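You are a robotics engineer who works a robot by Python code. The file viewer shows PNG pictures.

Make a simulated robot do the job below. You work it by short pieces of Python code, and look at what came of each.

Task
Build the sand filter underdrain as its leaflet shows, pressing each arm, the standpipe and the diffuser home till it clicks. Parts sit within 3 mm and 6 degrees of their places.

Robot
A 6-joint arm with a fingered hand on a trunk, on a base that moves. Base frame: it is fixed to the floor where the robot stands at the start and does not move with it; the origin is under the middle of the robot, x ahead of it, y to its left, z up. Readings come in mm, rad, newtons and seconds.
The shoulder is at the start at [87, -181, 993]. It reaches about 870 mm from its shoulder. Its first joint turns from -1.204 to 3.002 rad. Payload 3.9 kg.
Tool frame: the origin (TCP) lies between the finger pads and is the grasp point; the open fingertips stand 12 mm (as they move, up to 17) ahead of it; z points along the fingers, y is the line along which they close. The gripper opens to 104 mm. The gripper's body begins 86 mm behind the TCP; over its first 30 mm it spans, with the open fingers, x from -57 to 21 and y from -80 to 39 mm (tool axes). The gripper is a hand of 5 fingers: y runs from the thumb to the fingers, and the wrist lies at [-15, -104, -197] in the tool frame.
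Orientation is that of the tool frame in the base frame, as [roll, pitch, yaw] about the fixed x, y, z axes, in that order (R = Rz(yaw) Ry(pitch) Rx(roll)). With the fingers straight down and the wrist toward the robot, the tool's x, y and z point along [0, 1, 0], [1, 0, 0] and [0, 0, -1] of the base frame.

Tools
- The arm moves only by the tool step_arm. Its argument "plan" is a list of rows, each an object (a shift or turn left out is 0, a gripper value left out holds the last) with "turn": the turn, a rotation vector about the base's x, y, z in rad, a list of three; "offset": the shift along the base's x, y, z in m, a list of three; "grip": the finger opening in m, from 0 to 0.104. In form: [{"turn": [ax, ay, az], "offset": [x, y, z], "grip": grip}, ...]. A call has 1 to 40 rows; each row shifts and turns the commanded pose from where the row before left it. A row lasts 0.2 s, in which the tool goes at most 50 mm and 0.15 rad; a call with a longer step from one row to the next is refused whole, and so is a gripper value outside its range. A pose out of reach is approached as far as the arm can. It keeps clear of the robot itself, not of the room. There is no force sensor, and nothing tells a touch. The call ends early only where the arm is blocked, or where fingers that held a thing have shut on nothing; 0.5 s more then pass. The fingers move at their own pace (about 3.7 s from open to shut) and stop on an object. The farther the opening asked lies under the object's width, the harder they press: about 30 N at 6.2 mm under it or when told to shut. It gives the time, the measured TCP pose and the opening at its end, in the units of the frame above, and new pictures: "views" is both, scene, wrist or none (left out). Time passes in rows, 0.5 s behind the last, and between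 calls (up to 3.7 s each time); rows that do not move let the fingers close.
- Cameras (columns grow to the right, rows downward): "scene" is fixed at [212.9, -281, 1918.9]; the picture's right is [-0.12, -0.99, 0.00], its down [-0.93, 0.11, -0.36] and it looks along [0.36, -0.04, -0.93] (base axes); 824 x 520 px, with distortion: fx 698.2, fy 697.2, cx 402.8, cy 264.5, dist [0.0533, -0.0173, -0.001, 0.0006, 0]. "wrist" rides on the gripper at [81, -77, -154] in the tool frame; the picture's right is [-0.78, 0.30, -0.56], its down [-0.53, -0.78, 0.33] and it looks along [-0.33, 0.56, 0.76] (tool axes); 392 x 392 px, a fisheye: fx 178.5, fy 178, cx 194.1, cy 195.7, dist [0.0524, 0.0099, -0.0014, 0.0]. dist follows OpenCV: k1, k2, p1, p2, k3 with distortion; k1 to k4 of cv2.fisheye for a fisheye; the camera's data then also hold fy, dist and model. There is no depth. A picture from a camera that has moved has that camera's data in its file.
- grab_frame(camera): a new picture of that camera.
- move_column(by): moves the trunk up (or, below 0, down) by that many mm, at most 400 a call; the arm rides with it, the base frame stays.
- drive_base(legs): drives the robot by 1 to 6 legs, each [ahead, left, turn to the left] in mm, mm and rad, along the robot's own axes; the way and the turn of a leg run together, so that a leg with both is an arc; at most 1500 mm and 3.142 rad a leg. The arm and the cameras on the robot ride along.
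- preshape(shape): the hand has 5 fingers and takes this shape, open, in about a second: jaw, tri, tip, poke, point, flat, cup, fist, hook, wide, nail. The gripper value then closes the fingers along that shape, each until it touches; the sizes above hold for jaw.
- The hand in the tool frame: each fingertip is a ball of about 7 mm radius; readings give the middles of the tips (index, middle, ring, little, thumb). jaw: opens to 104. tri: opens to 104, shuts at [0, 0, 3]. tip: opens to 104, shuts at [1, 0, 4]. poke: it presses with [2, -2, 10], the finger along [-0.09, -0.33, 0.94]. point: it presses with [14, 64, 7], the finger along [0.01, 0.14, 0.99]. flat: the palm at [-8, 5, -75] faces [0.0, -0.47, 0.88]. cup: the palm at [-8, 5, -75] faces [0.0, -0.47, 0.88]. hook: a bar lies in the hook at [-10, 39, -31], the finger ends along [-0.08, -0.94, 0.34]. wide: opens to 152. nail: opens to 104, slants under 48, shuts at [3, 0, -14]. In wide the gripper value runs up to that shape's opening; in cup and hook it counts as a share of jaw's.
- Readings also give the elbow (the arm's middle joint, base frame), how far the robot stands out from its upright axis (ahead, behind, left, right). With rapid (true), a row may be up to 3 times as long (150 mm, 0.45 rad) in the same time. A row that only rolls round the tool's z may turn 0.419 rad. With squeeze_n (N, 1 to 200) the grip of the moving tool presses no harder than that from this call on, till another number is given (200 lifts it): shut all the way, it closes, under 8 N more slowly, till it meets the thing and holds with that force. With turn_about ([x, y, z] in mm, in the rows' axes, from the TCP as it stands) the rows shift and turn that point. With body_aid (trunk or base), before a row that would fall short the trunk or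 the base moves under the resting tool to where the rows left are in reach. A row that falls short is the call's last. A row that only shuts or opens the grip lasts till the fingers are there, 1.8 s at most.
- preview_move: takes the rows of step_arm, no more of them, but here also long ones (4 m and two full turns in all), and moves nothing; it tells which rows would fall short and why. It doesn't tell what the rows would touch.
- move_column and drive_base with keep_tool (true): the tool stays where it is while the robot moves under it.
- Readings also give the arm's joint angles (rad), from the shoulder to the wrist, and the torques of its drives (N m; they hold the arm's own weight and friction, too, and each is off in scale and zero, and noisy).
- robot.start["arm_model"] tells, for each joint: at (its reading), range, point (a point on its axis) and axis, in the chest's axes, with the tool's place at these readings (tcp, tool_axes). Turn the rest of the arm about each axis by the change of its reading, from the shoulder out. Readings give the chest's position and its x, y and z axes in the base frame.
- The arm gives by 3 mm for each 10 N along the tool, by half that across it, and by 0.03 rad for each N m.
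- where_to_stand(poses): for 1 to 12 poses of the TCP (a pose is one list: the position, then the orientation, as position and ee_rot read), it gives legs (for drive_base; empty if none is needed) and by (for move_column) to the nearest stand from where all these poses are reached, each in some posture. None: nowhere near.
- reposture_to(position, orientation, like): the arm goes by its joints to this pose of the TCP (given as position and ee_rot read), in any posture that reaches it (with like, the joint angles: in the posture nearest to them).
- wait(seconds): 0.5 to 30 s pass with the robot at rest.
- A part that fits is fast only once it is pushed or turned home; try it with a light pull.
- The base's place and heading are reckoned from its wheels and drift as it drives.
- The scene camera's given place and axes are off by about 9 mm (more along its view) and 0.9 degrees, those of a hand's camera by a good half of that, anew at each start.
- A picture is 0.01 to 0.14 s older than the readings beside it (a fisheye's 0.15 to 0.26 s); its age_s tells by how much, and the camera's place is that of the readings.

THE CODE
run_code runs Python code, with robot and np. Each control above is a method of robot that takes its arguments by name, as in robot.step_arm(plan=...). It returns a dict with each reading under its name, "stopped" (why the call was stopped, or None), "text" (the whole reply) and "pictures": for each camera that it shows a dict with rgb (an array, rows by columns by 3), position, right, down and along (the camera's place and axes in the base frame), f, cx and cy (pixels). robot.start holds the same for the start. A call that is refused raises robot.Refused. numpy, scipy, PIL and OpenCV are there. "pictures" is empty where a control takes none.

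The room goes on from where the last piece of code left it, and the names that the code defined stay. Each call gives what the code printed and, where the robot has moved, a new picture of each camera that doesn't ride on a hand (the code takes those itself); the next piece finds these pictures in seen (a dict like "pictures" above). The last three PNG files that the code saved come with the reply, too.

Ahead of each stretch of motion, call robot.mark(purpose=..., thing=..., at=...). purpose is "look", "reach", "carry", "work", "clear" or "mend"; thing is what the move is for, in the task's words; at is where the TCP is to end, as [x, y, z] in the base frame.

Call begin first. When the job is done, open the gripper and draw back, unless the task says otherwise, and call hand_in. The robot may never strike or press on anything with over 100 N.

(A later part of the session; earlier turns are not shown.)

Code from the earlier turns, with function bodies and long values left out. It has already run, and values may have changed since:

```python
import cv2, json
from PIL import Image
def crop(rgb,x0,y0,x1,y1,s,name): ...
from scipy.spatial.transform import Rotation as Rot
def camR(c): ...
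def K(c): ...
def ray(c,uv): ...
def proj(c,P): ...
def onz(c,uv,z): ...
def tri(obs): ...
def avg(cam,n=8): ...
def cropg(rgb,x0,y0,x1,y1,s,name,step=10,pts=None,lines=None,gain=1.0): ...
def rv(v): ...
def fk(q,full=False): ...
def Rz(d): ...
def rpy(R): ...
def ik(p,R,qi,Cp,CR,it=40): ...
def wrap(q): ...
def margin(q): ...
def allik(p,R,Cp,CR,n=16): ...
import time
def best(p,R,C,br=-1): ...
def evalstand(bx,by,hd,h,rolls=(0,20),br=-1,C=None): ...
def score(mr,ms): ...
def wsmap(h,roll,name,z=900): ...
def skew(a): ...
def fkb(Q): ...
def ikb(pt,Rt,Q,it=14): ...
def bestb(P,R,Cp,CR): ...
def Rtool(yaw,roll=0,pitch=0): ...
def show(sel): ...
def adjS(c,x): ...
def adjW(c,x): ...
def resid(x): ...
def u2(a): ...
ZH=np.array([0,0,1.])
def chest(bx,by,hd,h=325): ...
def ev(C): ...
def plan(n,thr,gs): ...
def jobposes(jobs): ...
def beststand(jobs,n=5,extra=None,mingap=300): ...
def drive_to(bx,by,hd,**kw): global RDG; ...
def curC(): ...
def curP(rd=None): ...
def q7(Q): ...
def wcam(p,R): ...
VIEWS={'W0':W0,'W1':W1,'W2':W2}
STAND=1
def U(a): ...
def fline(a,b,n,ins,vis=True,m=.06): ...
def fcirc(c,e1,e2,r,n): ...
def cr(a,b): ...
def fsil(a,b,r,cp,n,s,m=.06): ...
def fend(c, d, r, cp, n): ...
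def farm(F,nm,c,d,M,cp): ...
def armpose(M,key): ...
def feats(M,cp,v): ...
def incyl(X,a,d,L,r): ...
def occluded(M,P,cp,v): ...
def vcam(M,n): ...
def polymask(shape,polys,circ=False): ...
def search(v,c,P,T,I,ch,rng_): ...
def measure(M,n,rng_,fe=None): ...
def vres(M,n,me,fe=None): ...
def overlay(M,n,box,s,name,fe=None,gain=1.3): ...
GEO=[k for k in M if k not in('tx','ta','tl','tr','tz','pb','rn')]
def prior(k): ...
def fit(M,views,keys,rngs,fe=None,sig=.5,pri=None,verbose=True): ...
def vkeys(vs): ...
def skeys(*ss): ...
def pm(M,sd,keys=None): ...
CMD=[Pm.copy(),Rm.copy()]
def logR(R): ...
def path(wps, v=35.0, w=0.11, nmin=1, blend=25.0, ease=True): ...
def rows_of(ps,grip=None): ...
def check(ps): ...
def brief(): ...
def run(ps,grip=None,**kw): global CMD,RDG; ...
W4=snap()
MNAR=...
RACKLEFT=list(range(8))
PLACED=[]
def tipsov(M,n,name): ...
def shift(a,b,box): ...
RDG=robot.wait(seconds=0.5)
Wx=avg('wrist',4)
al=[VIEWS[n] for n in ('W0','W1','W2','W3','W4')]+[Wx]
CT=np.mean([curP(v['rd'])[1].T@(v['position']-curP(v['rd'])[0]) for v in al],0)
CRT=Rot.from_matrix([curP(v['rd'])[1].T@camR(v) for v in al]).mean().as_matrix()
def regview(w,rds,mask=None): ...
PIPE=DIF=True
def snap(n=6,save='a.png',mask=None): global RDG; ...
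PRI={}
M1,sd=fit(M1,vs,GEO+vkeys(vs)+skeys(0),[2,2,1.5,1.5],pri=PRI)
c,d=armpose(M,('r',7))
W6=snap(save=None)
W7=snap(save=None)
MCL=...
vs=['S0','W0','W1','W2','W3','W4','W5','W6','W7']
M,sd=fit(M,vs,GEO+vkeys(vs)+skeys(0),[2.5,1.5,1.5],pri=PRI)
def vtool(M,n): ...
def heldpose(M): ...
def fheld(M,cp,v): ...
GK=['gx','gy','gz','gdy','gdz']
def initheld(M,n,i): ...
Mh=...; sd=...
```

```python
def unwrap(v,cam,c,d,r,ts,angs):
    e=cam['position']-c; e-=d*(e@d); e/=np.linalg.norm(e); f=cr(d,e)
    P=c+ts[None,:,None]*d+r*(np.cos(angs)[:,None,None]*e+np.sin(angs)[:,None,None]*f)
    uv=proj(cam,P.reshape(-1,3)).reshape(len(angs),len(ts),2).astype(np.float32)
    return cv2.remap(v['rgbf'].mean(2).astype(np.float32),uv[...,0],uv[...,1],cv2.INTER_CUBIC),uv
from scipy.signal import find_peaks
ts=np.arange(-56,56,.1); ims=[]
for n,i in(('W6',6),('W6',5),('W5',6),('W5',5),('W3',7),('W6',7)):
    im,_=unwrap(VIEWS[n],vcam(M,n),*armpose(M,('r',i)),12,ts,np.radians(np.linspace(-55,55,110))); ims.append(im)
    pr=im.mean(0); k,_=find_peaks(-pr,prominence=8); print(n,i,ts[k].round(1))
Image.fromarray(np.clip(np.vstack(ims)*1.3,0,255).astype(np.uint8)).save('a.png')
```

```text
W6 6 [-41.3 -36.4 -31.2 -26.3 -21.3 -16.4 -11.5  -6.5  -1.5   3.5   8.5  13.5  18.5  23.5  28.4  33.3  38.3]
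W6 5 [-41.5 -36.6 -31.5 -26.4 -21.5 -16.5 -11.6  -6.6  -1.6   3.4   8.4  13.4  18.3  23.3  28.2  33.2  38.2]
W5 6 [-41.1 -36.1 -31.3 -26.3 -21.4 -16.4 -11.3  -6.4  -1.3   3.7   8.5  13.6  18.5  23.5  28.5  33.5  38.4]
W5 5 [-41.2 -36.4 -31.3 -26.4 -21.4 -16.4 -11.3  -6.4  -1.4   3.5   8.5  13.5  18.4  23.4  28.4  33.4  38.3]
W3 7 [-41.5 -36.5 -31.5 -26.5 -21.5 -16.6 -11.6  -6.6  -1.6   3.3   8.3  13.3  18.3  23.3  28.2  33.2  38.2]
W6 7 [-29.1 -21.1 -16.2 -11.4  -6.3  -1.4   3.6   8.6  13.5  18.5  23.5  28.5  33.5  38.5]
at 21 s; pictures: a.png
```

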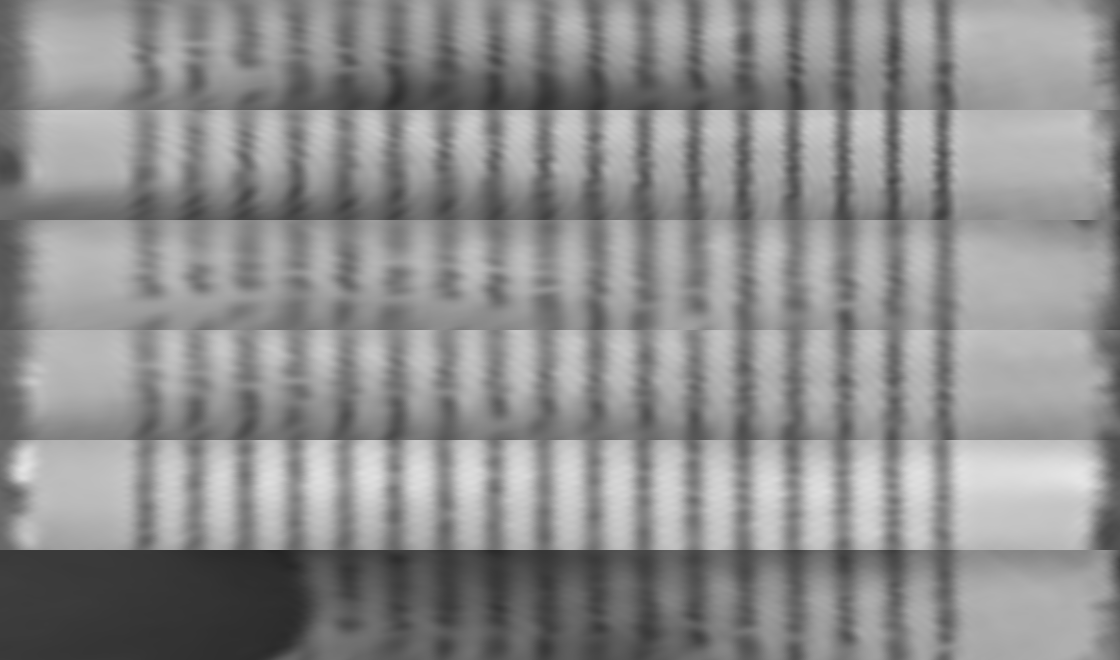

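```python
M.update(rt=-1.5,rp=4.985); GEO+=['rt','rp']
_farm0=farm
RA=np.radians(np.linspace(-56,56,9))
def farm(F,nm,c,d,M,cp):
    _farm0(F,nm,c,d,M,cp)
    e=cp-c
    if np.linalg.norm(e)>400: return
    e=e-d*(e@d); e/=np.linalg.norm(e); f=cr(d,e); ts=M['rt']+M['rp']*np.arange(-8,9)
    o=np.cos(RA)[:,None]*e+np.sin(RA)[:,None]*f; P=(c+ts[:,None,None]*d+M['ar']*o[None]).reshape(-1,3)
    T=np.tile(-np.sin(RA)[:,None]*e+np.cos(RA)[:,None]*f,(17,1)); vv=cp-P; L=np.linalg.norm(vv,axis=1)
    F[nm+'_r']=('ring',(P,T,np.tile(d,(len(P),1)),5*178/L*np.sqrt(1-(vv@d/L)**2)>3.0))
_search0=search
def search(v,c,P,T,I,ch,rng_):
    if ch!='ring': return _search0(v,c,P,T,I,ch,rng_)
    uv=proj(c,P); t=proj(c,P+.2*T)-uv; t/=np.linalg.norm(t,axis=1)[:,None]; nn=np.c_[-t[:,1],t[:,0]]
    if 'gray' not in v: v['gray']=v['rgbf'].mean(2).astype(np.float32)
    s=np.arange(-3,3.01,.125); pr=0
    for o in(-1.2,-.6,0,.6,1.2):
        X=(uv[:,None]+nn[:,None]*s[None,:,None]+o*t[:,None]).astype(np.float32); pr=pr+cv2.remap(v['gray'],X[...,0],X[...,1],cv2.INTER_CUBIC)/5
    g=(pr[:,24:]+pr[:,:-24])/2-pr[:,12:-12]; s=s[12:-12]; k=g.argmax(1); gm=g.max(1)
    w=np.clip(g-.6*gm[:,None],0,None)*(np.abs(s[None]-s[k][:,None])<1); d=(w*s).sum(1)/(w.sum(1)+1e-9)
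    ok=(k>2)&(k<len(s)-3)&(gm>6)&(v['mask'][np.clip(uv[:,1].round().astype(int),0,391),np.clip(uv[:,0].round().astype(int),0,391)]>0)&(rng_<=2)
    return uv+nn*d[:,None],nn,ok
t=time.time()
M,sd=fit(M,vs,GEO+vkeys(vs)+skeys(0),[1.5,1.5],pri=PRI); pm(M,sd,GEO+vkeys(['W5','W6','W7'])); print(time.time()-t)
def fitheld(M,ns,rngs=(3,2.5,1.5,1.5,1.5),pri=None):
    keep={n:(VIEWS[n].get('occ',[]),VIEWS[n]['arms']) for n in ns}
    for n in ns: VIEWS[n]['occ']=[]; VIEWS[n]['arms']=[a for a in VIEWS[n]['arms'] if a!=('r',HELD)]
    Mh,sd=fit(M,ns,GK,rngs,fe=fheld,sig=.25,pri=pri); pm(Mh,sd)
    for n in ns: VIEWS[n]['occ'],VIEWS[n]['arms']=keep[n]
    c,d=heldpose(Mh); print('   tip',(c+d*(M['al']/2+M['sl'])).round(2)); return Mh
HELD=7; initheld(M,'W6',7)
for n in('W6','W7'): Mh=fitheld(M,[n])
```

```text
{'S0': (935, 0.17), 'W0': (702, 0.19), 'W1': (790, 0.25), 'W2': (869, 0.27), 'W3': (544, 0.09), 'W4': (977, 0.1), 'W5': (989, 0.1), 'W6': (806, 0.12), 'W7': (722, 0.12)}
bx=658.57(1.6)  by=-155.15(1)  ba=5.14(0.24)  bl=169.12(0.32)  bw=244.17(0.44)  bz=866.59(2.8)  hx=697.14(0.94)  hy=-622.37(0.76)  pa=5.10(0.26)  pw=84.27(0.17)  pz=870.06(2.8)  ha=5.23(0.28)  ap=44.93(0.12)  zt=936.75(2.8)  zb=897.48(2.8)  zs=916.77(2.8)  rh=6.71(0.073)  zn=961.35(2.8)  ri=19.87(0.13)  ar=12.03(0.054)  al=108.35(0.25)  sr=6.96(0.049)  sl=15.60(0.15)  az=887.73(2.8)  sx=765.96(1)  sy=-345.67(1)  spr=19.95(0.063)  sz=1058.79(2.8)  spi=12.42(0.2)  dx=754.61(1.5)  dy=-226.69(1.1)  dz=918.76(3.1)  dr=28.76(0.19)  ebS=-0.03(0.042)  ebW=-0.14(0.037)  x0=561.98(2.4)  y0=33.21(1.3)  a0=5.12(0.31)  x1=566.95(2.2)  y1=-22.44(1.2)  a1=5.13(0.31)  x2=572.04(1.9)  y2=-78.14(1.1)  a2=5.11(0.3)  x3=577.00(1.7)  y3=-133.83(1.1)  a3=5.12(0.3)  x4=581.82(1.5)  y4=-189.47(0.97)  a4=5.12(0.25)  x5=586.98(1.3)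  y5=-245.16(0.9)  a5=5.09(0.25)  x6=592.10(1.1)  y6=-300.80(0.83)  a6=5.11(0.25)  x7=597.15(0.99)  y7=-356.43(0.77)  a7=5.05(0.26)  S0=1.11(2.1)  S1=-0.98(2.2)  S2=0.33(3)  S3=0.0025(0.0011)  S4=-0.0067(0.0015)  S5=0.0056(0.0042)  W0=-5.97(1.8)  W1=-4.36(1.5)  W2=-2.25(2.2)  W3=0.0063(0.0025)  W4=0.0024(0.0017)  W5=-0.0026(0.0032)  rt=-1.50(0.084)  rp=4.9760(0.01)  W5_0=-0.31(0.26)  W5_1=0.03(0.26)  W5_2=0.55(0.25)  W5_3=-0.0005(0.00097)  W5_4=-0.0004(0.0011)  W5_5=-0.0006(0.00092)  W6_0=0.08(0.26)  W6_1=-0.20(0.26)  W6_2=-0.59(0.27)  W6_3=0.0001(0.00097)  W6_4=0.0014(0.0011)  W6_5=-0.0004(0.00092)  W7_0=0.32(0.26)  W7_1=0.12(0.26)  W7_2=0.07(0.27)  W7_3=-0.0007(0.00098)  W7_4=0.0005(0.0011)  W7_5=0.0003(0.00092)
5.7700958251953125
rack pose in hand [np.float64(1.14), np.float64(-0.84), np.float64(1.58), np.float64(-0.31), np.float64(-0.24)]
{'W6': (93, 0.09)}
gx=0.71(0.17)  gy=-0.47(0.19)  gz=2.04(0.27)  gdy=-0.28(0.22)  gdz=0.46(0.3)
   tip [70.48 -0.78  2.56]
{'W7': (67, 0.27)}
gx=0.18(0.18)  gy=0.02(0.33)  gz=2.38(0.67)  gdy=0.97(0.36)  gdz=0.17(0.66)
   tip [69.94  1.11  2.57]
at 21 s; pictures: none, as the robot has not moved
```

```python
def heldimg(Mh,n):
    p,R=vtool(Mh,n); c,d=heldpose(Mh)
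    return unwrap(VIEWS[n],vcam(Mh,n),p+R@c,R@d,12,np.arange(-56,56,.1),np.radians(np.linspace(-70,70,140)))[0]
ims=[heldimg(M,'W6'),heldimg(M,'W7'),heldimg(Mh,'W7')]
Mh=fitheld(Mh,['W7'],rngs=[2,2,1.5,1.5,1.5,1.5,1.5]); ims.append(heldimg(Mh,'W7'))
Image.fromarray(np.clip(np.vstack(ims)*1.5,0,255).astype(np.uint8)).save('a.png')
```

```text
{'W7': (69, 0.1)}
gx=0.25(0.17)  gy=0.09(0.27)  gz=2.57(0.52)  gdy=0.81(0.32)  gdz=-0.18(0.55)
   tip [70.01  1.    2.36]
at 21 s; pictures: a.png
```

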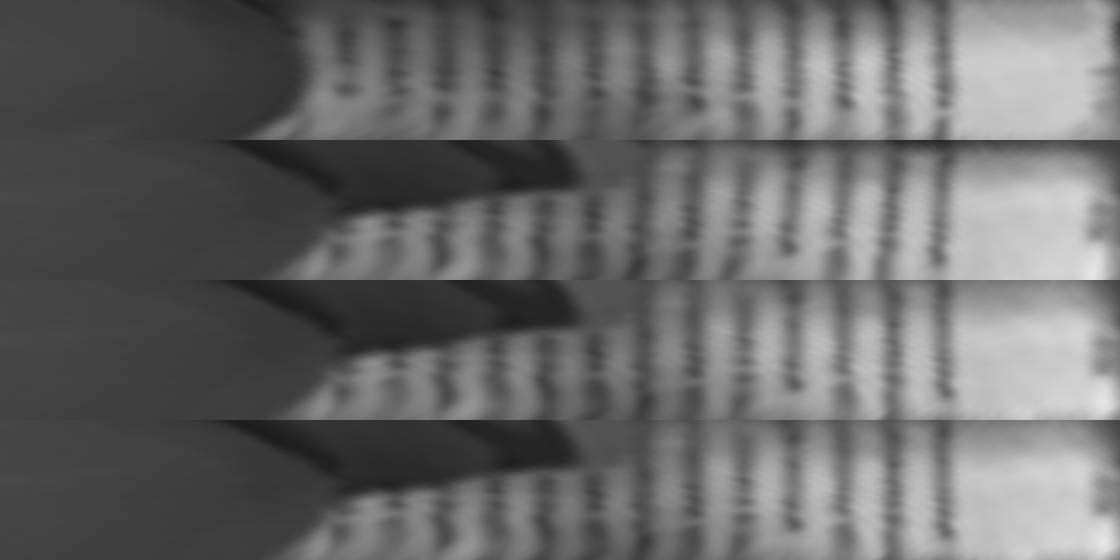

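```python
MCL=polymask((392,392),[[(188,214),(196,196),(213,176),(262,160),(392,230),(392,392),(310,340),(262,275),(228,279),(192,262),(184,247),(185,237),(197,235),(215,240),(218,235),(189,219)]],True)
W7['mask']=MCL
M=fitheld(Mh,['W7'],rngs=[2,1.5,1.5])
def sock(M,k):
    d=u2(M['ha']+45*k); return np.array([M['hx'],M['hy'],M['zs']])-d*M['ap'],d
def inspose(M,k,gap):
    s,d=sock(M,k); c,dh=heldpose(M); R=Rtool(M['ha']+45*k-90*M['gs'])
    R=rv(cr(R@dh,d))@R
    return s-d*gap-R@(c+dh*(M['al']/2+M['sl'])),R
p,R=inspose(M,0,6); s,d=sock(M,0)
ps=path([(CMD[0]+[0,0,16],CMD[1])],v=10,ease=False); keep=CMD; CMD=list(ps[-1])
ps+=path([(CMD[0]+[0,0,20],CMD[1]),(p-d*22+[0,25,3],R),(p,R)],v=40,blend=20); CMD=keep
print(np.array([a for a,b in ps]).round()); check(ps)
robot.mark(purpose='carry',thing='arm',at=p.round().tolist())
run(ps); W8=snap(mask=MCL); print(RDG['fingertips'])
```

```text
{'W7': (91, 0.09)}
gx=0.26(0.17)  gy=0.04(0.21)  gz=2.49(0.28)  gdy=0.84(0.27)  gdz=-0.15(0.31)
   tip [70.03  0.99  2.33]
[[ 597. -357.  898.]
 [ 597. -357.  906.]
 [ 596. -362.  920.]
 [ 590. -394.  925.]
 [ 584. -432.  925.]
 [ 578. -470.  924.]
 [ 572. -509.  924.]
 [ 565. -547.  923.]
 [ 559. -585.  923.]
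 [ 564. -619.  921.]
 [ 577. -633.  919.]]
margins [0.22 0.21 0.17 0.15 0.14 0.13 0.12 0.12 0.12 0.16 0.2 ]
every row is in reach
fingertips at the last pose, as now bent (base frame): [[585.0, -650.0, 915.0], [569.0, -651.0, 915.0], [551.0, -630.0, 983.0], [540.0, -630.0, 988.0], [575.0, -618.0, 916.0]]
t=23.5 stop=None p=[ 576.1 -633.6  919.8] dp=[-0.6 -0.2  0.5] dr=[-2.  2. -5.] g=16.1 q=[0.258, 0.445, 0.0, 1.464, -0.223, -1.826, 1.634] tq=[10.88, 7.39, 0.07, 6.24, -1.4, 0.13, 0.05] chest=[0.5, -309.1, 1341.3]
view W8 [ 576.9 -634.3  919.5] dp [ 0.2 -1.   0.2] dr [-2.  3. -4.] g 15.9 tq [11.2, 7.15, 0.23, 6.5, -1.35, 0.01, 0.04]
[[9.2, 15.9, 3.6], [-10.3, 16.3, 3.6], [-24.7, -3.9, -66.2], [-36.7, -4.8, -70.4], [-1.3, -14.3, 3.0]]
at 24 s; pictures: scene, a.png
```

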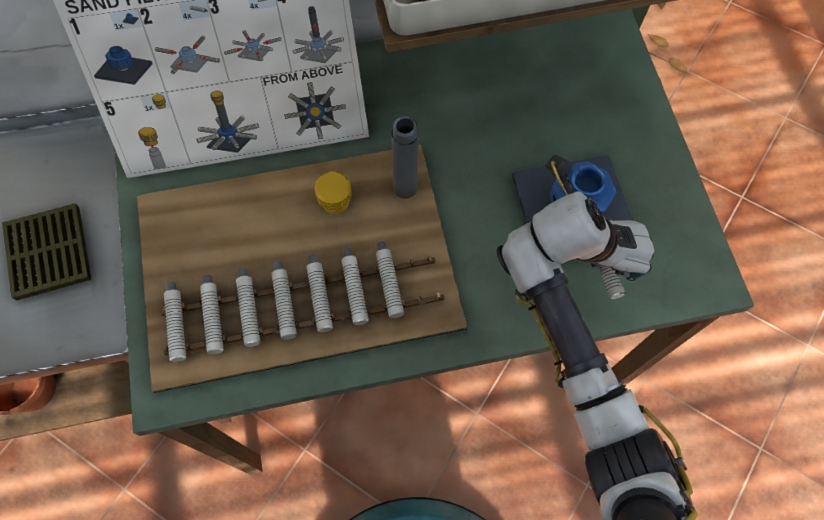

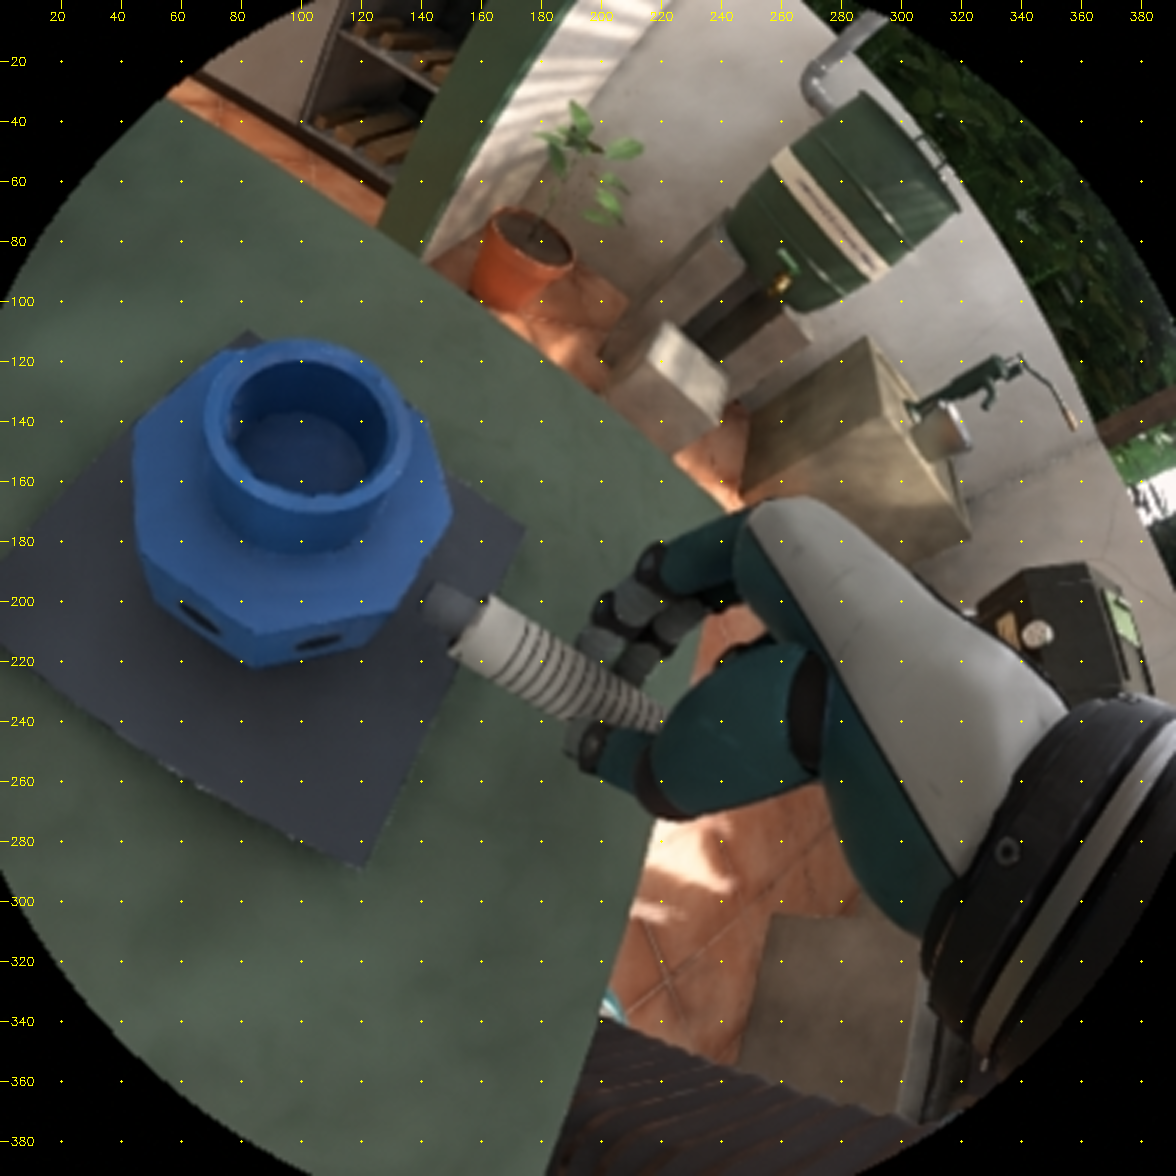

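```python
def heldworld(M,n):
    p,R=vtool(M,n); c,d=heldpose(M); return p+R@c,R@d
W8['occ']=[heldworld(M,'W8')]
M,sd=fit(M,['W8'],vkeys(['W8']),[4,3,2],pri={f'W8_{i}':(0,2 if i<3 else .005) for i in range(6)}); pm(M,sd)
vs.append('W8')
M,sd=fit(M,vs,GEO+vkeys(vs)+skeys(0),[2,1.5,1.5],pri=PRI); pm(M,sd,GEO[:23]+['W'+i for i in '012345']+vkeys(['W5','W6','W7','W8']))
M=fitheld(M,['W8'],rngs=[3,2,2,2,1.5,1.5,1.5])
def relerr(M,n,k):
    s,d=sock(M,k); c,dh=heldworld(M,n); tip=c+dh*(M['al']/2+M['sl']); B=np.array([d,cr(ZH,d),ZH])
    e=B@(tip-s); print('tip rel socket (in,left,up)',e.round(2),'axis deg (left,up)',np.degrees(B@dh)[1:].round(2)); return e
relerr(M,'W8',0)
fboth=lambda M,cp,v:{**feats(M,cp,v),**fheld(M,cp,v)}
overlay(M,'W8',(30,100,240,300),6,'a.png',fe=fboth)
```

```text
{'W8': (161, 0.42)}
W8_0=-2.28(0.089)  W8_1=0.61(0.28)  W8_2=1.41(0.23)  W8_3=0.0051(0.0021)  W8_4=0.0051(0.0014)  W8_5=-0.0002(0.0022)
{'S0': (935, 0.17), 'W0': (698, 0.19), 'W1': (792, 0.25), 'W2': (870, 0.28), 'W3': (545, 0.09), 'W4': (976, 0.11), 'W5': (990, 0.1), 'W6': (806, 0.12), 'W7': (722, 0.12), 'W8': (152, 0.29)}
bx=656.07(1)  by=-154.85(0.92)  ba=5.56(0.11)  bl=169.18(0.26)  bw=244.23(0.36)  bz=866.42(2.8)  hx=698.11(0.79)  hy=-621.98(0.69)  pa=5.52(0.13)  pw=84.35(0.13)  pz=869.79(2.8)  ha=5.62(0.16)  ap=44.85(0.1)  zt=936.57(2.8)  zb=897.10(2.8)  zs=916.44(2.8)  rh=6.75(0.07)  zn=960.93(2.8)  ri=19.80(0.097)  ar=12.03(0.052)  al=108.38(0.22)  sr=6.96(0.049)  sl=15.64(0.15)  W0=-4.90(1.7)  W1=-3.12(1.2)  W2=-2.08(2.2)  W3=0.0099(0.0013)  W4=0.0001(0.0011)  W5=-0.0085(0.0015)  W5_0=-0.22(0.26)  W5_1=-0.00(0.25)  W5_2=0.38(0.23)  W5_3=-0.0005(0.00094)  W5_4=-0.0005(0.0011)  W5_5=-0.0006(0.00088)  W6_0=0.16(0.26)  W6_1=-0.25(0.24)  W6_2=-0.77(0.24)  W6_3=0.0001(0.00094)  W6_4=0.0012(0.001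)  W6_5=-0.0003(0.00088)  W7_0=0.40(0.26)  W7_1=0.08(0.24)  W7_2=-0.11(0.24)  W7_3=-0.0006(0.00095)  W7_4=0.0003(0.001)  W7_5=0.0004(0.00088)  W8_0=-0.30(0.42)  W8_1=0.14(0.36)  W8_2=0.48(0.3)  W8_3=0.0003(0.0014)  W8_4=0.0007(0.0012)  W8_5=0.0006(0.0014)
{'W8': (83, 0.17)}
gx=-1.07(0.51)  gy=0.24(0.4)  gz=2.92(0.65)  gdy=0.27(0.54)  gdz=0.23(0.7)
   tip [68.76  0.54  3.18]
tip rel socket (in,left,up) [-8.57 -0.57 -0.05] axis deg (left,up) [-0.08 -0.54]
at 24 s; pictures: a.png
```

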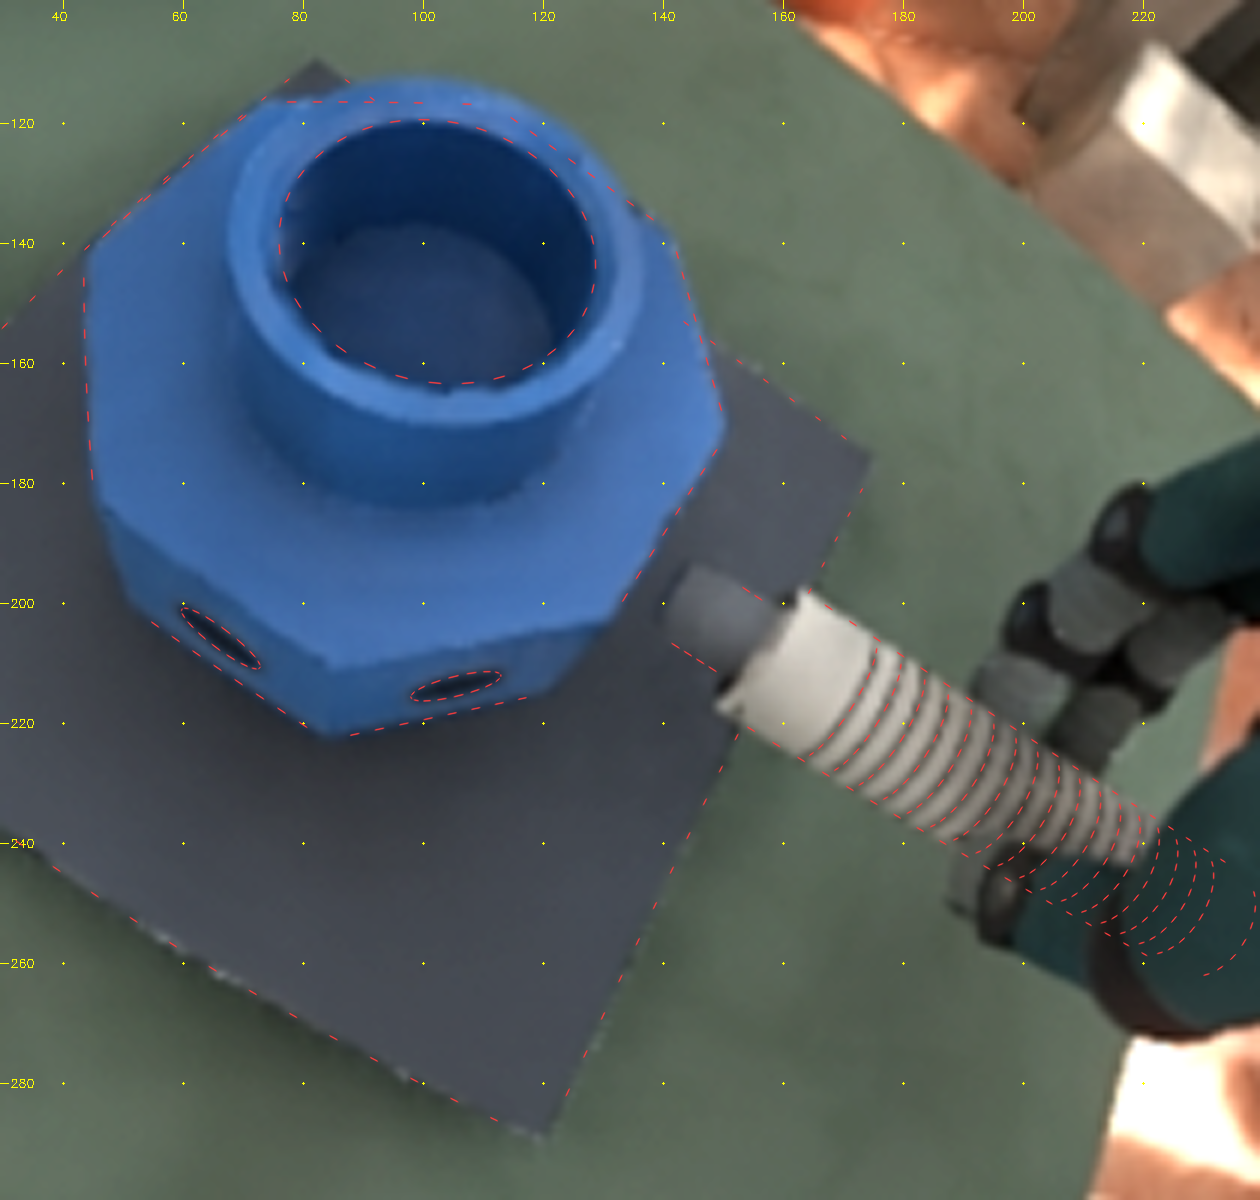

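```python
M['rn']=26.5
def locate(w,k,rh=(3,2,2,2,1.5,1.5,1.5),img='a.png',hub=False):
    global M
    n=w['name']; w['occ']=[heldworld(M,n)]
    M,sd=fit(M,[n],vkeys([n]),[4,3,2,1.5,1.5],pri={f'{n}_{i}':(0,.7 if i<3 else .002) for i in range(6)}); pm(M,sd)
    M=fitheld(M,[n],rngs=rh); w['held']={g:M[g] for g in GK+['gs']}; e=relerr(M,n,k)
    if img: overlay(M,n,(30,100,280,310),5,img,fe=fboth)
    return e
s,d=sock(M,0); l=cr(ZH,d)
robot.mark(purpose='work',thing='arm',at=(CMD[0]+d*25).round().tolist())
p0=CMD[0]+l*.4-ZH*.4
run([(p0+d*x,CMD[1]) for x in (3,6,9,12,15)])
W9=snap(mask=MCL,save=None); print(RDG['fingertips']); e=locate(W9,0)
```

```text
t=25.5 stop=None p=[ 586.7 -633.1  919.7] dp=[-4.9 -1.6  0.8] dr=[-0.  7. -7.] g=15.8 q=[0.309, 0.428, 0.0, 1.391, -0.244, -1.801, 1.62] tq=[15.29, 6.5, 0.15, 8.11, -0.63, 2.53, 0.28] chest=[-0.1, -310.3, 1341.2]
view W9 [ 587.3 -632.3  919.2] dp [-4.3 -0.8  0.3] dr [-0.  5. -5.] g 15.9 tq [14.5, 6.98, 0.4, 7.67, -0.78, 2.16, 0.25]
[[7.7, 15.9, 3.0], [-14.2, 15.8, 3.7], [-24.7, -3.9, -66.2], [-36.7, -4.8, -70.4], [-4.0, -16.0, 3.4]]
{'W9': (139, 0.26)}
W9_0=-0.36(0.077)  W9_1=0.31(0.19)  W9_2=-0.25(0.2)  W9_3=0.0010(0.0015)  W9_4=0.0020(0.0012)  W9_5=-0.0002(0.0015)
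{'W9': (70, 0.1)}
gx=-3.13(0.35)  gy=0.37(0.37)  gz=1.89(0.48)  gdy=-2.12(0.56)  gdz=-0.73(0.48)
   tip [66.66 -2.01  1.07]
tip rel socket (in,left,up) [-0.15  3.09  0.81] axis deg (left,up) [2.06 0.13]
at 26 s; pictures: scene, a.png
```

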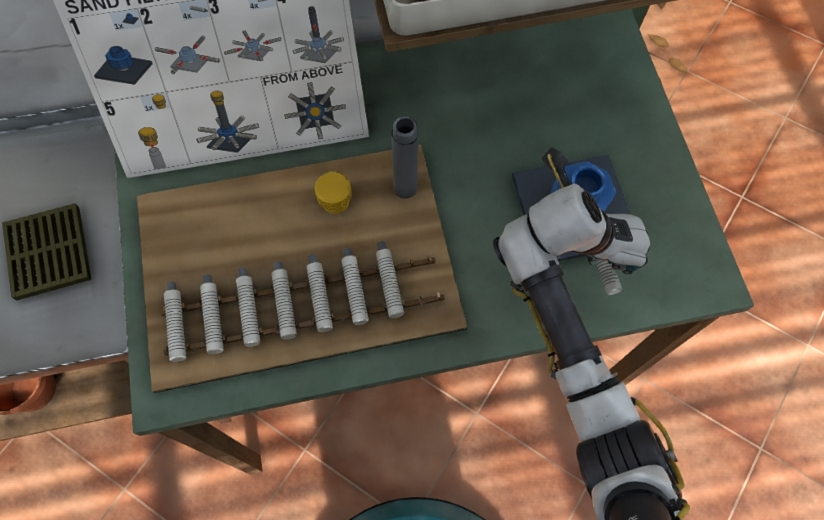

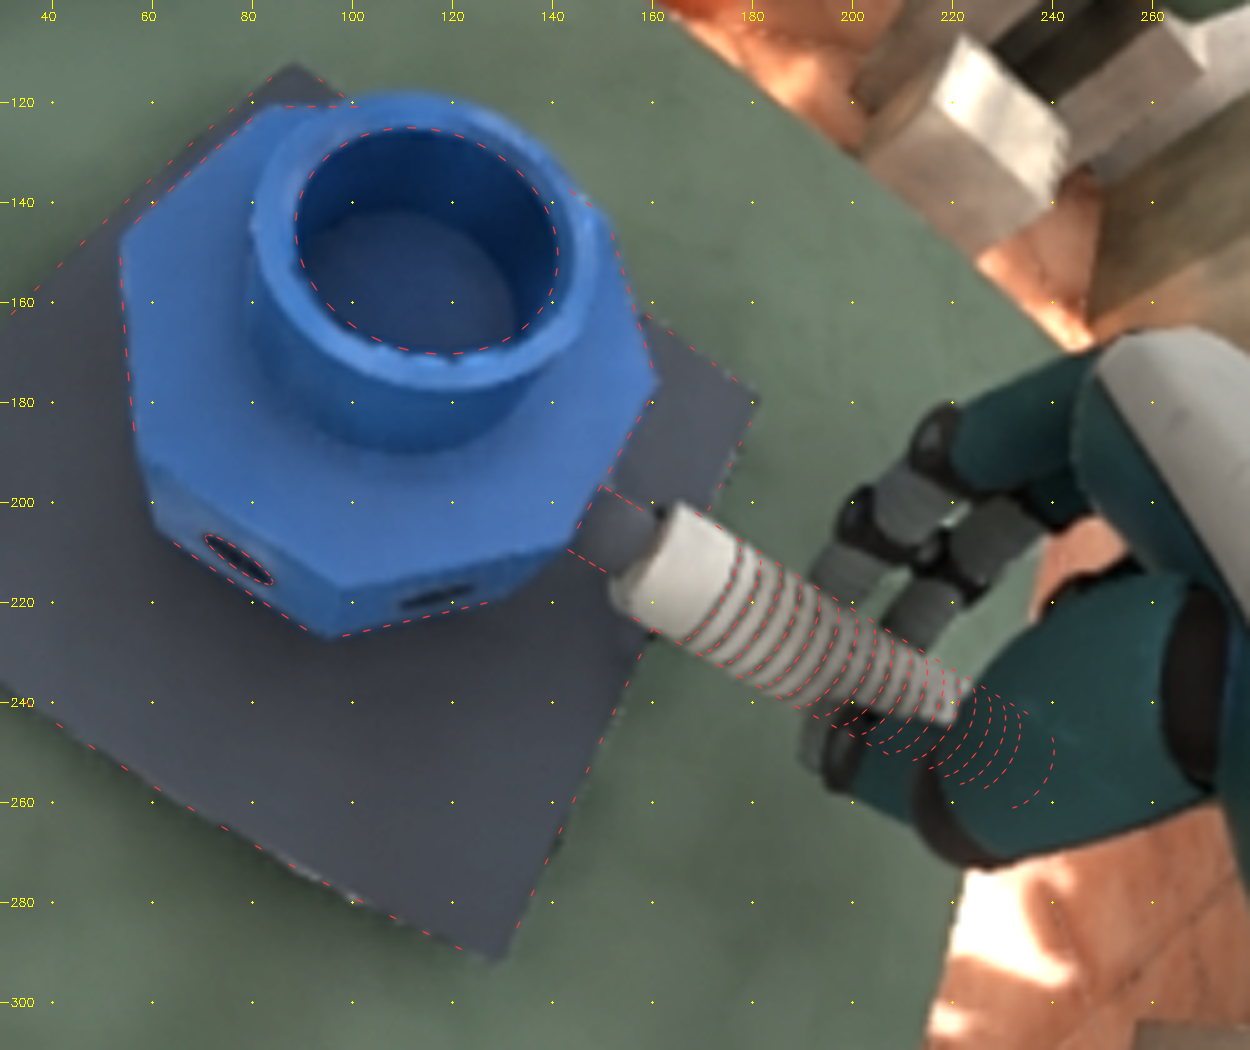

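```python
def farm(F,nm,c,d,M,cp):
    _farm0(F,nm,c,d,M,cp)
    e=cp-c; sc=cp[2]>1800
    if np.linalg.norm(e)>400 and not sc: return
    ra=RA[1::2] if sc else RA
    e=e-d*(e@d); e/=np.linalg.norm(e); f=cr(d,e); ts=M['rt']+M['rp']*np.arange(-8,9)
    o=np.cos(ra)[:,None]*e+np.sin(ra)[:,None]*f; P=(c+ts[:,None,None]*d+M['ar']*o[None]).reshape(-1,3)
    T=np.tile(-np.sin(ra)[:,None]*e+np.cos(ra)[:,None]*f,(17,1)); vv=cp-P; L=np.linalg.norm(vv,axis=1)
    F[nm+'_r']=('ring',(P,T,np.tile(d,(len(P),1)),5*(760 if sc else 178)/L*np.sqrt(1-(vv@d/L)**2)>3.0))
def search(v,c,P,T,I,ch,rng_):
    if ch!='ring': return _search0(v,c,P,T,I,ch,rng_)
    uv=proj(c,P); t=proj(c,P+.2*T)-uv; t/=np.linalg.norm(t,axis=1)[:,None]; nn=np.c_[-t[:,1],t[:,0]]
    if 'gray' not in v: v['gray']=v['rgbf'].mean(2).astype(np.float32)
    s=np.arange(-3,3.01,.125); pr=0
    for o in(-1.2,-.6,0,.6,1.2):
        X=(uv[:,None]+nn[:,None]*s[None,:,None]+o*t[:,None]).astype(np.float32); pr=pr+cv2.remap(v['gray'],X[...,0],X[...,1],cv2.INTER_CUBIC)/5
    g=(pr[:,24:]+pr[:,:-24])/2-pr[:,12:-12]; s=s[12:-12]; k=g.argmax(1); gm=g.max(1)
    w=np.clip(g-.6*gm[:,None],0,None)*(np.abs(s[None]-s[k][:,None])<1); d=(w*s).sum(1)/(w.sum(1)+1e-9); Hh,Ww=v['mask'].shape
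    ok=(k>2)&(k<len(s)-3)&(gm>6)&(v['mask'][np.clip(uv[:,1].round().astype(int),0,Hh-1),np.clip(uv[:,0].round().astype(int),0,Ww-1)]>0)&(rng_<=2)
    return uv+nn*d[:,None],nn,ok
vs.append('W9')
M,sd=fit(M,vs,GEO+vkeys(vs)+skeys(0),[1.5,1.5,1.5],pri=PRI); pm(M,sd,GEO[:23]+['rt','rp']+['W'+i for i in '012345']+vkeys(['W8','W9']))
def sview(w,poly):
    v=w['S']; n='S'+w['name']; v['name']=n; v['wv']=w['name']; v['arms']=w['arms']; v['pipe']=w['pipe']; v['dif']=w['dif']; VIEWS[n]=v
    m=np.zeros((520,824),np.uint8); cv2.fillPoly(m,[np.array(poly,np.int32)],1); v['mask']=m; return n
for w in (W8,W9):
    n=sview(w,[(590,278),(640,278),(640,310),(590,310)] if w is W8 else [(590,268),(610,268),(615,274),(640,276),(640,310),(590,310)])
    Mh=dict(M)
    if w is W8: Mh.update(gx=-1.07,gy=.24,gz=2.9,gdy=.27,gdz=.23)
    Mh=fitheld(Mh,[w['name']],rngs=[2,1.5,1.5,1.5]); relerr(Mh,w['name'],0)
    overlay(Mh,n,(580,250,640,310),12,f'{n}.png',fe=fheld)
    Mh=fitheld(Mh,[w['name'],n],rngs=[2,2,1.5,1.5,1.5]); relerr(Mh,w['name'],0)
cropg(W8['rgb'],45,180,175,235,10,'a.png',gain=2.2,step=1000)
```

```text
{'S0': (1476, 0.14), 'W0': (698, 0.19), 'W1': (787, 0.25), 'W2': (870, 0.28), 'W3': (544, 0.09), 'W4': (977, 0.11), 'W5': (989, 0.1), 'W6': (806, 0.12), 'W7': (722, 0.12), 'W8': (152, 0.27), 'W9': (139, 0.25)}
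bx=655.94(0.96)  by=-154.82(0.89)  ba=5.61(0.088)  bl=169.23(0.24)  bw=244.26(0.33)  bz=866.31(2.8)  hx=698.35(0.77)  hy=-621.94(0.67)  pa=5.58(0.11)  pw=84.41(0.12)  pz=869.90(2.8)  ha=5.64(0.14)  ap=44.80(0.096)  zt=936.73(2.8)  zb=897.11(2.8)  zs=916.45(2.8)  rh=6.77(0.067)  zn=960.90(2.8)  ri=19.87(0.078)  ar=12.03(0.05)  al=108.40(0.21)  sr=6.97(0.049)  sl=15.68(0.14)  rt=-1.44(0.066)  rp=4.9811(0.0074)  W0=-5.08(1.7)  W1=-3.05(1.2)  W2=-2.15(2.1)  W3=0.0103(0.0012)  W4=0.0005(0.00098)  W5=-0.0092(0.0013)  W8_0=-0.13(0.31)  W8_1=0.02(0.3)  W8_2=0.60(0.27)  W8_3=0.0002(0.0014)  W8_4=0.0004(0.0012)  W8_5=0.0006(0.0014)  W9_0=-0.18(0.31)  W9_1=0.18(0.3)  W9_2=-0.15(0.27)  W9_3=0.0008(0.0014)  W9_4=0.0014(0.0012)  W9_5=0.0000(0.0014)
{'W8': (77, 0.1)}
gx=-1.35(0.46)  gy=0.88(0.35)  gz=3.19(0.59)  gdy=-0.19(0.54)  gdz=0.85(0.65)
   tip [68.53  0.67  4.15]
tip rel socket (in,left,up) [-8.94 -0.84 -0.9 ] axis deg (left,up) [ 0.33 -1.1 ]
{'W8': (77, 0.09), 'SW8': (30, 0.17)}
gx=-1.15(0.12)  gy=0.33(0.09)  gz=2.93(0.13)  gdy=0.28(0.19)  gdz=0.58(0.33)
   tip [68.73  0.65  3.59]
tip rel socket (in,left,up) [-8.74 -0.82 -0.34] axis deg (left,up) [-0.11 -0.85]
{'W9': (69, 0.1)}
gx=-3.01(0.35)  gy=0.45(0.36)  gz=1.78(0.48)  gdy=-2.42(0.56)  gdz=-0.78(0.48)
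   tip [66.81 -2.27  0.91]
tip rel socket (in,left,up) [-0.12  3.21  1.09] axis deg (left,up) [2.34 0.21]
{'W9': (73, 0.12), 'SW9': (36, 0.13)}
gx=-3.90(0.13)  gy=-0.40(0.087)  gz=2.92(0.12)  gdy=-0.11(0.2)  gdz=0.10(0.37)
   tip [65.97 -0.53  3.03]
tip rel socket (in,left,up) [-0.97  1.47 -1.03] axis deg (left,up) [ 0.21 -0.6 ]
at 26 s; pictures: SW8.png, SW9.png, a.png
```

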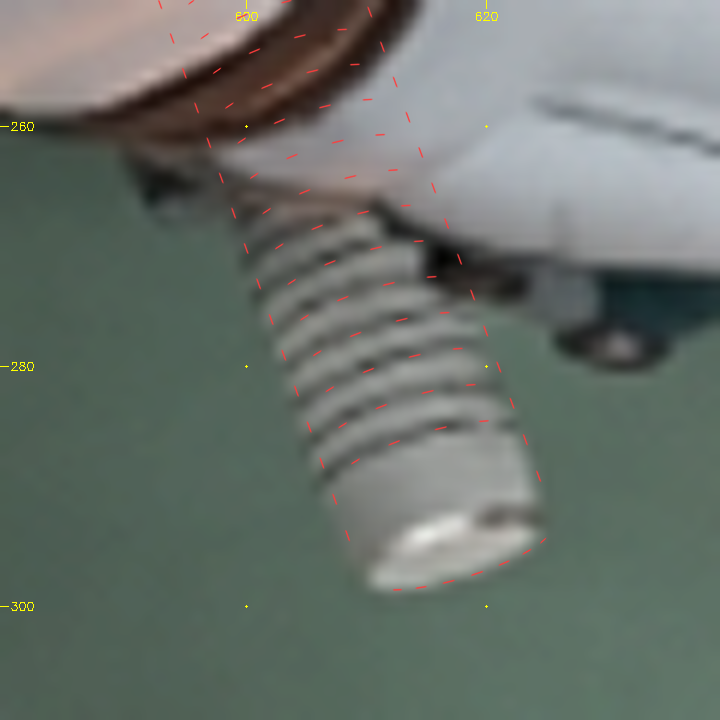

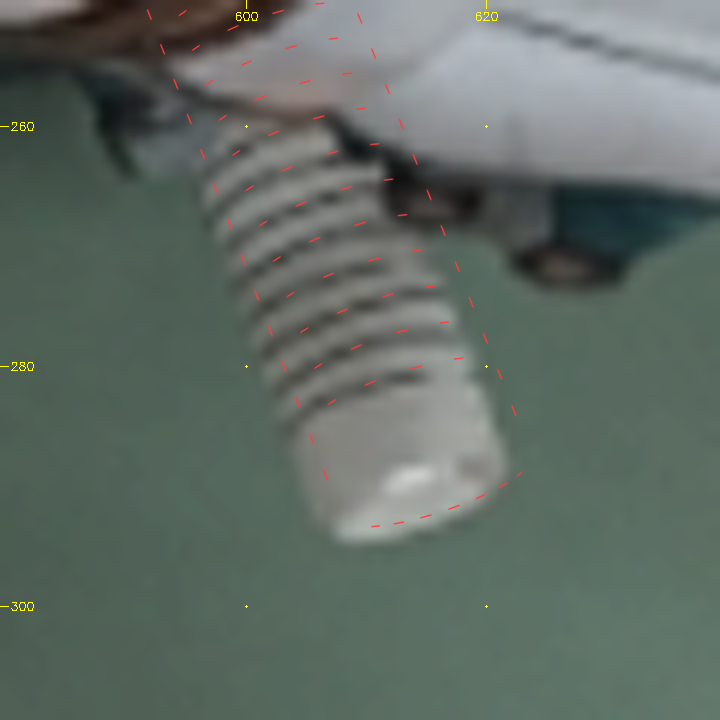

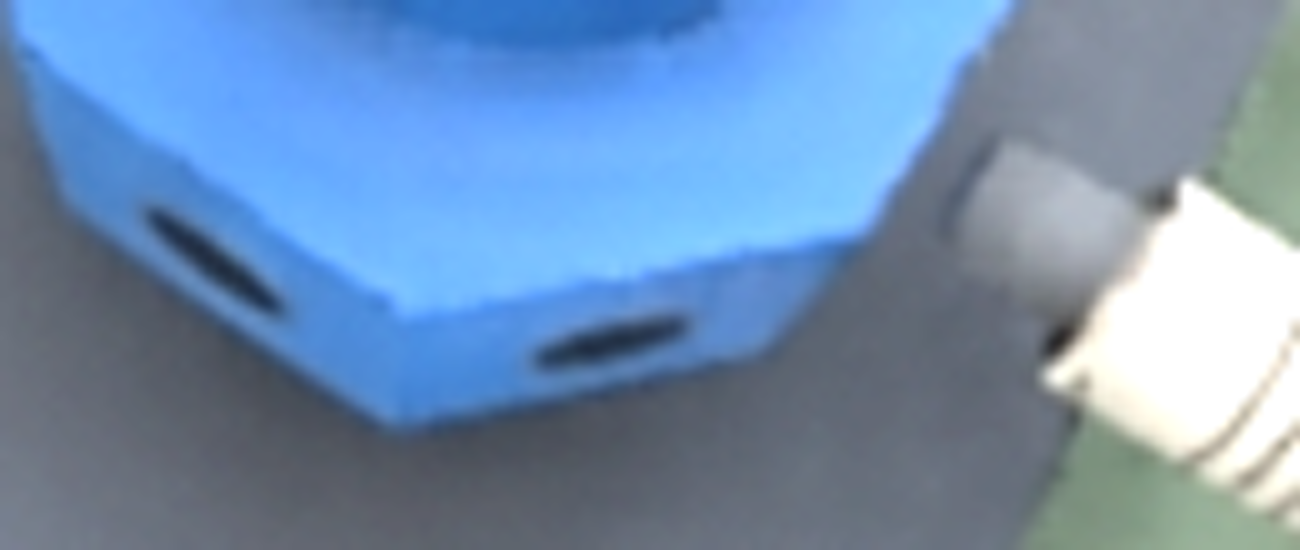

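```python
def handmaskS(w):
    # part of the scene picture hidden by hand and forearm (rough capsules)
    p,R=vtool(M,w['name']); cs=vcam(M,'S0'); m=np.ones((520,824),np.uint8); rd=w['rd']
    _,_,pts,_=fk(np.array(rd['joint angles']),True); pts=pts@np.array(rd['chest axes'])+rd['chest position']
    ft=np.array(rd['fingertips']); T=lambda x:p+R@np.array(x,float)
    caps=[(T(ft[0]),T([8,42,-35]),10),(T(ft[1]),T([-10,42,-35]),10),(T([8,42,-35]),T([8,35,-75]),12),(T([-10,42,-35]),T([-10,35,-75]),12),
      (T(ft[4]),T([0,-38,-30]),11),(T([0,-38,-30]),T([3,-50,-100]),19),(T([0,25,-85]),T([-5,-45,-130]),26),(T([-33,22,-85]),T([-27,-45,-130]),26),
      (T([-27,20,-45]),T([-27,-5,-60]),13),(T([-44,15,-50]),T([-38,-5,-65]),13),(T([-15,-50,-130]),T([-15,-104,-197]),40),(T([-15,-104,-197]),pts[4],48),(pts[4],pts[4]+(pts[3]-pts[4])*.25,60),(pts[4],pts[3],55),(pts[3],pts[2],55),(pts[2],pts[1],60),(T([81,-77,-160]),T([0,-77,-170]),10),(T([81,-77,-160]),T([88,-82,-170]),17)]
    for a,b,r in caps:
        for t in np.linspace(0,1,14):
            q=a+(b-a)*t; uv=proj(cs,q); cv2.circle(m,(int(uv[0]),int(uv[1])),int(r*698/((q-cs['position'])@cs['along'])+.5),0,-1)
    return m
def locate(w,k,rh=(3,2.5,2,2,1.5,1.5,1.5),img='a.png',pri=None,scene=True):
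    global M
    n=w['name']; w['occ']=[heldworld(M,n)]
    M,sd=fit(M,[n],vkeys([n]),[4,3,2,1.5,1.5],pri={f'{n}_{i}':(0,.7 if i<3 else .002) for i in range(6)}); pm(M,sd)
    sn=sview(w,[(0,0),(1,1),(0,1)]); VIEWS[sn]['mask']=handmaskS(w)
    M=fitheld(M,[n,sn] if scene else [n],rngs=rh,pri=pri); w['held']={g:M[g] for g in GK+['gs']}; e=relerr(M,n,k) if k is not None else None
    if img:
        w['occ']=[]; overlay(M,n,(110,150,260,280),6,img,fe=fboth)
        u,v=proj(vcam(M,'S0'),heldworld(M,n)[0]).astype(int); S=VIEWS[sn]; keep=S['rgb']; S['rgb']=(keep*(.75+.25*S['mask'][...,None])).astype(np.uint8)
        overlay(M,sn,(u-65,v-65,u+65,v+65),6,'tmp_s.bmp',fe=fheld); S['rgb']=keep
        Image.fromarray(np.hstack([np.array(Image.open(img)),np.array(Image.open('tmp_s.bmp'))])).save(img)
    w['occ']=[heldworld(M,n)]
    return e
s,d=sock(M,0); l=cr(ZH,d)
robot.mark(purpose='mend',thing='arm',at=(CMD[0]-d*6).round().tolist())
p0=CMD[0].copy()
run([(p0-d*4,CMD[1]),(p0-d*6.5-l*1.0+ZH*.9,CMD[1])])
W10=snap(mask=MCL,save=None); print(RDG['fingertips']); e=locate(W10,0)
```

```text
t=26.9 stop=None p=[ 585.1 -632.6  921.2] dp=[-0.1  0.5  1.4] dr=[ 3. -0.  0.] g=14.5 q=[0.288, 0.44, 0.0, 1.428, -0.229, -1.808, 1.625] tq=[12.24, 7.21, 0.03, 6.08, -1.39, -0.02, -0.03] chest=[1.7, -310.7, 1340.9]
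view W10 [ 585.6 -633.2  920.5] dp [ 0.4 -0.1  0.7] dr [3. 0. 1.] g 14.7 tq [11.51, 7.66, 0.01, 6.49, -1.2, 0.18, 0.03]
[[7.4, 14.5, 2.9], [-4.7, 15.0, 3.0], [-24.7, -3.9, -66.2], [-36.7, -4.8, -70.4], [-0.8, -15.6, 2.7]]
{'W10': (155, 0.29)}
W10_0=0.14(0.076)  W10_1=0.59(0.19)  W10_2=0.33(0.2)  W10_3=0.0011(0.0015)  W10_4=0.0006(0.0012)  W10_5=0.0006(0.0015)
{'W10': (66, 0.55)}
gx=-2.49(0.22)  gy=-4.01(0.34)  gz=-3.78(0.55)  gdy=5.51(0.46)  gdz=10.88(0.56)
   tip [66.07  2.09  8.25]
tip rel socket (in,left,up) [-2.3  -1.08 -4.04] axis deg (left,up) [ -4.52 -10.04]
at 27 s; pictures: scene, a.png
```

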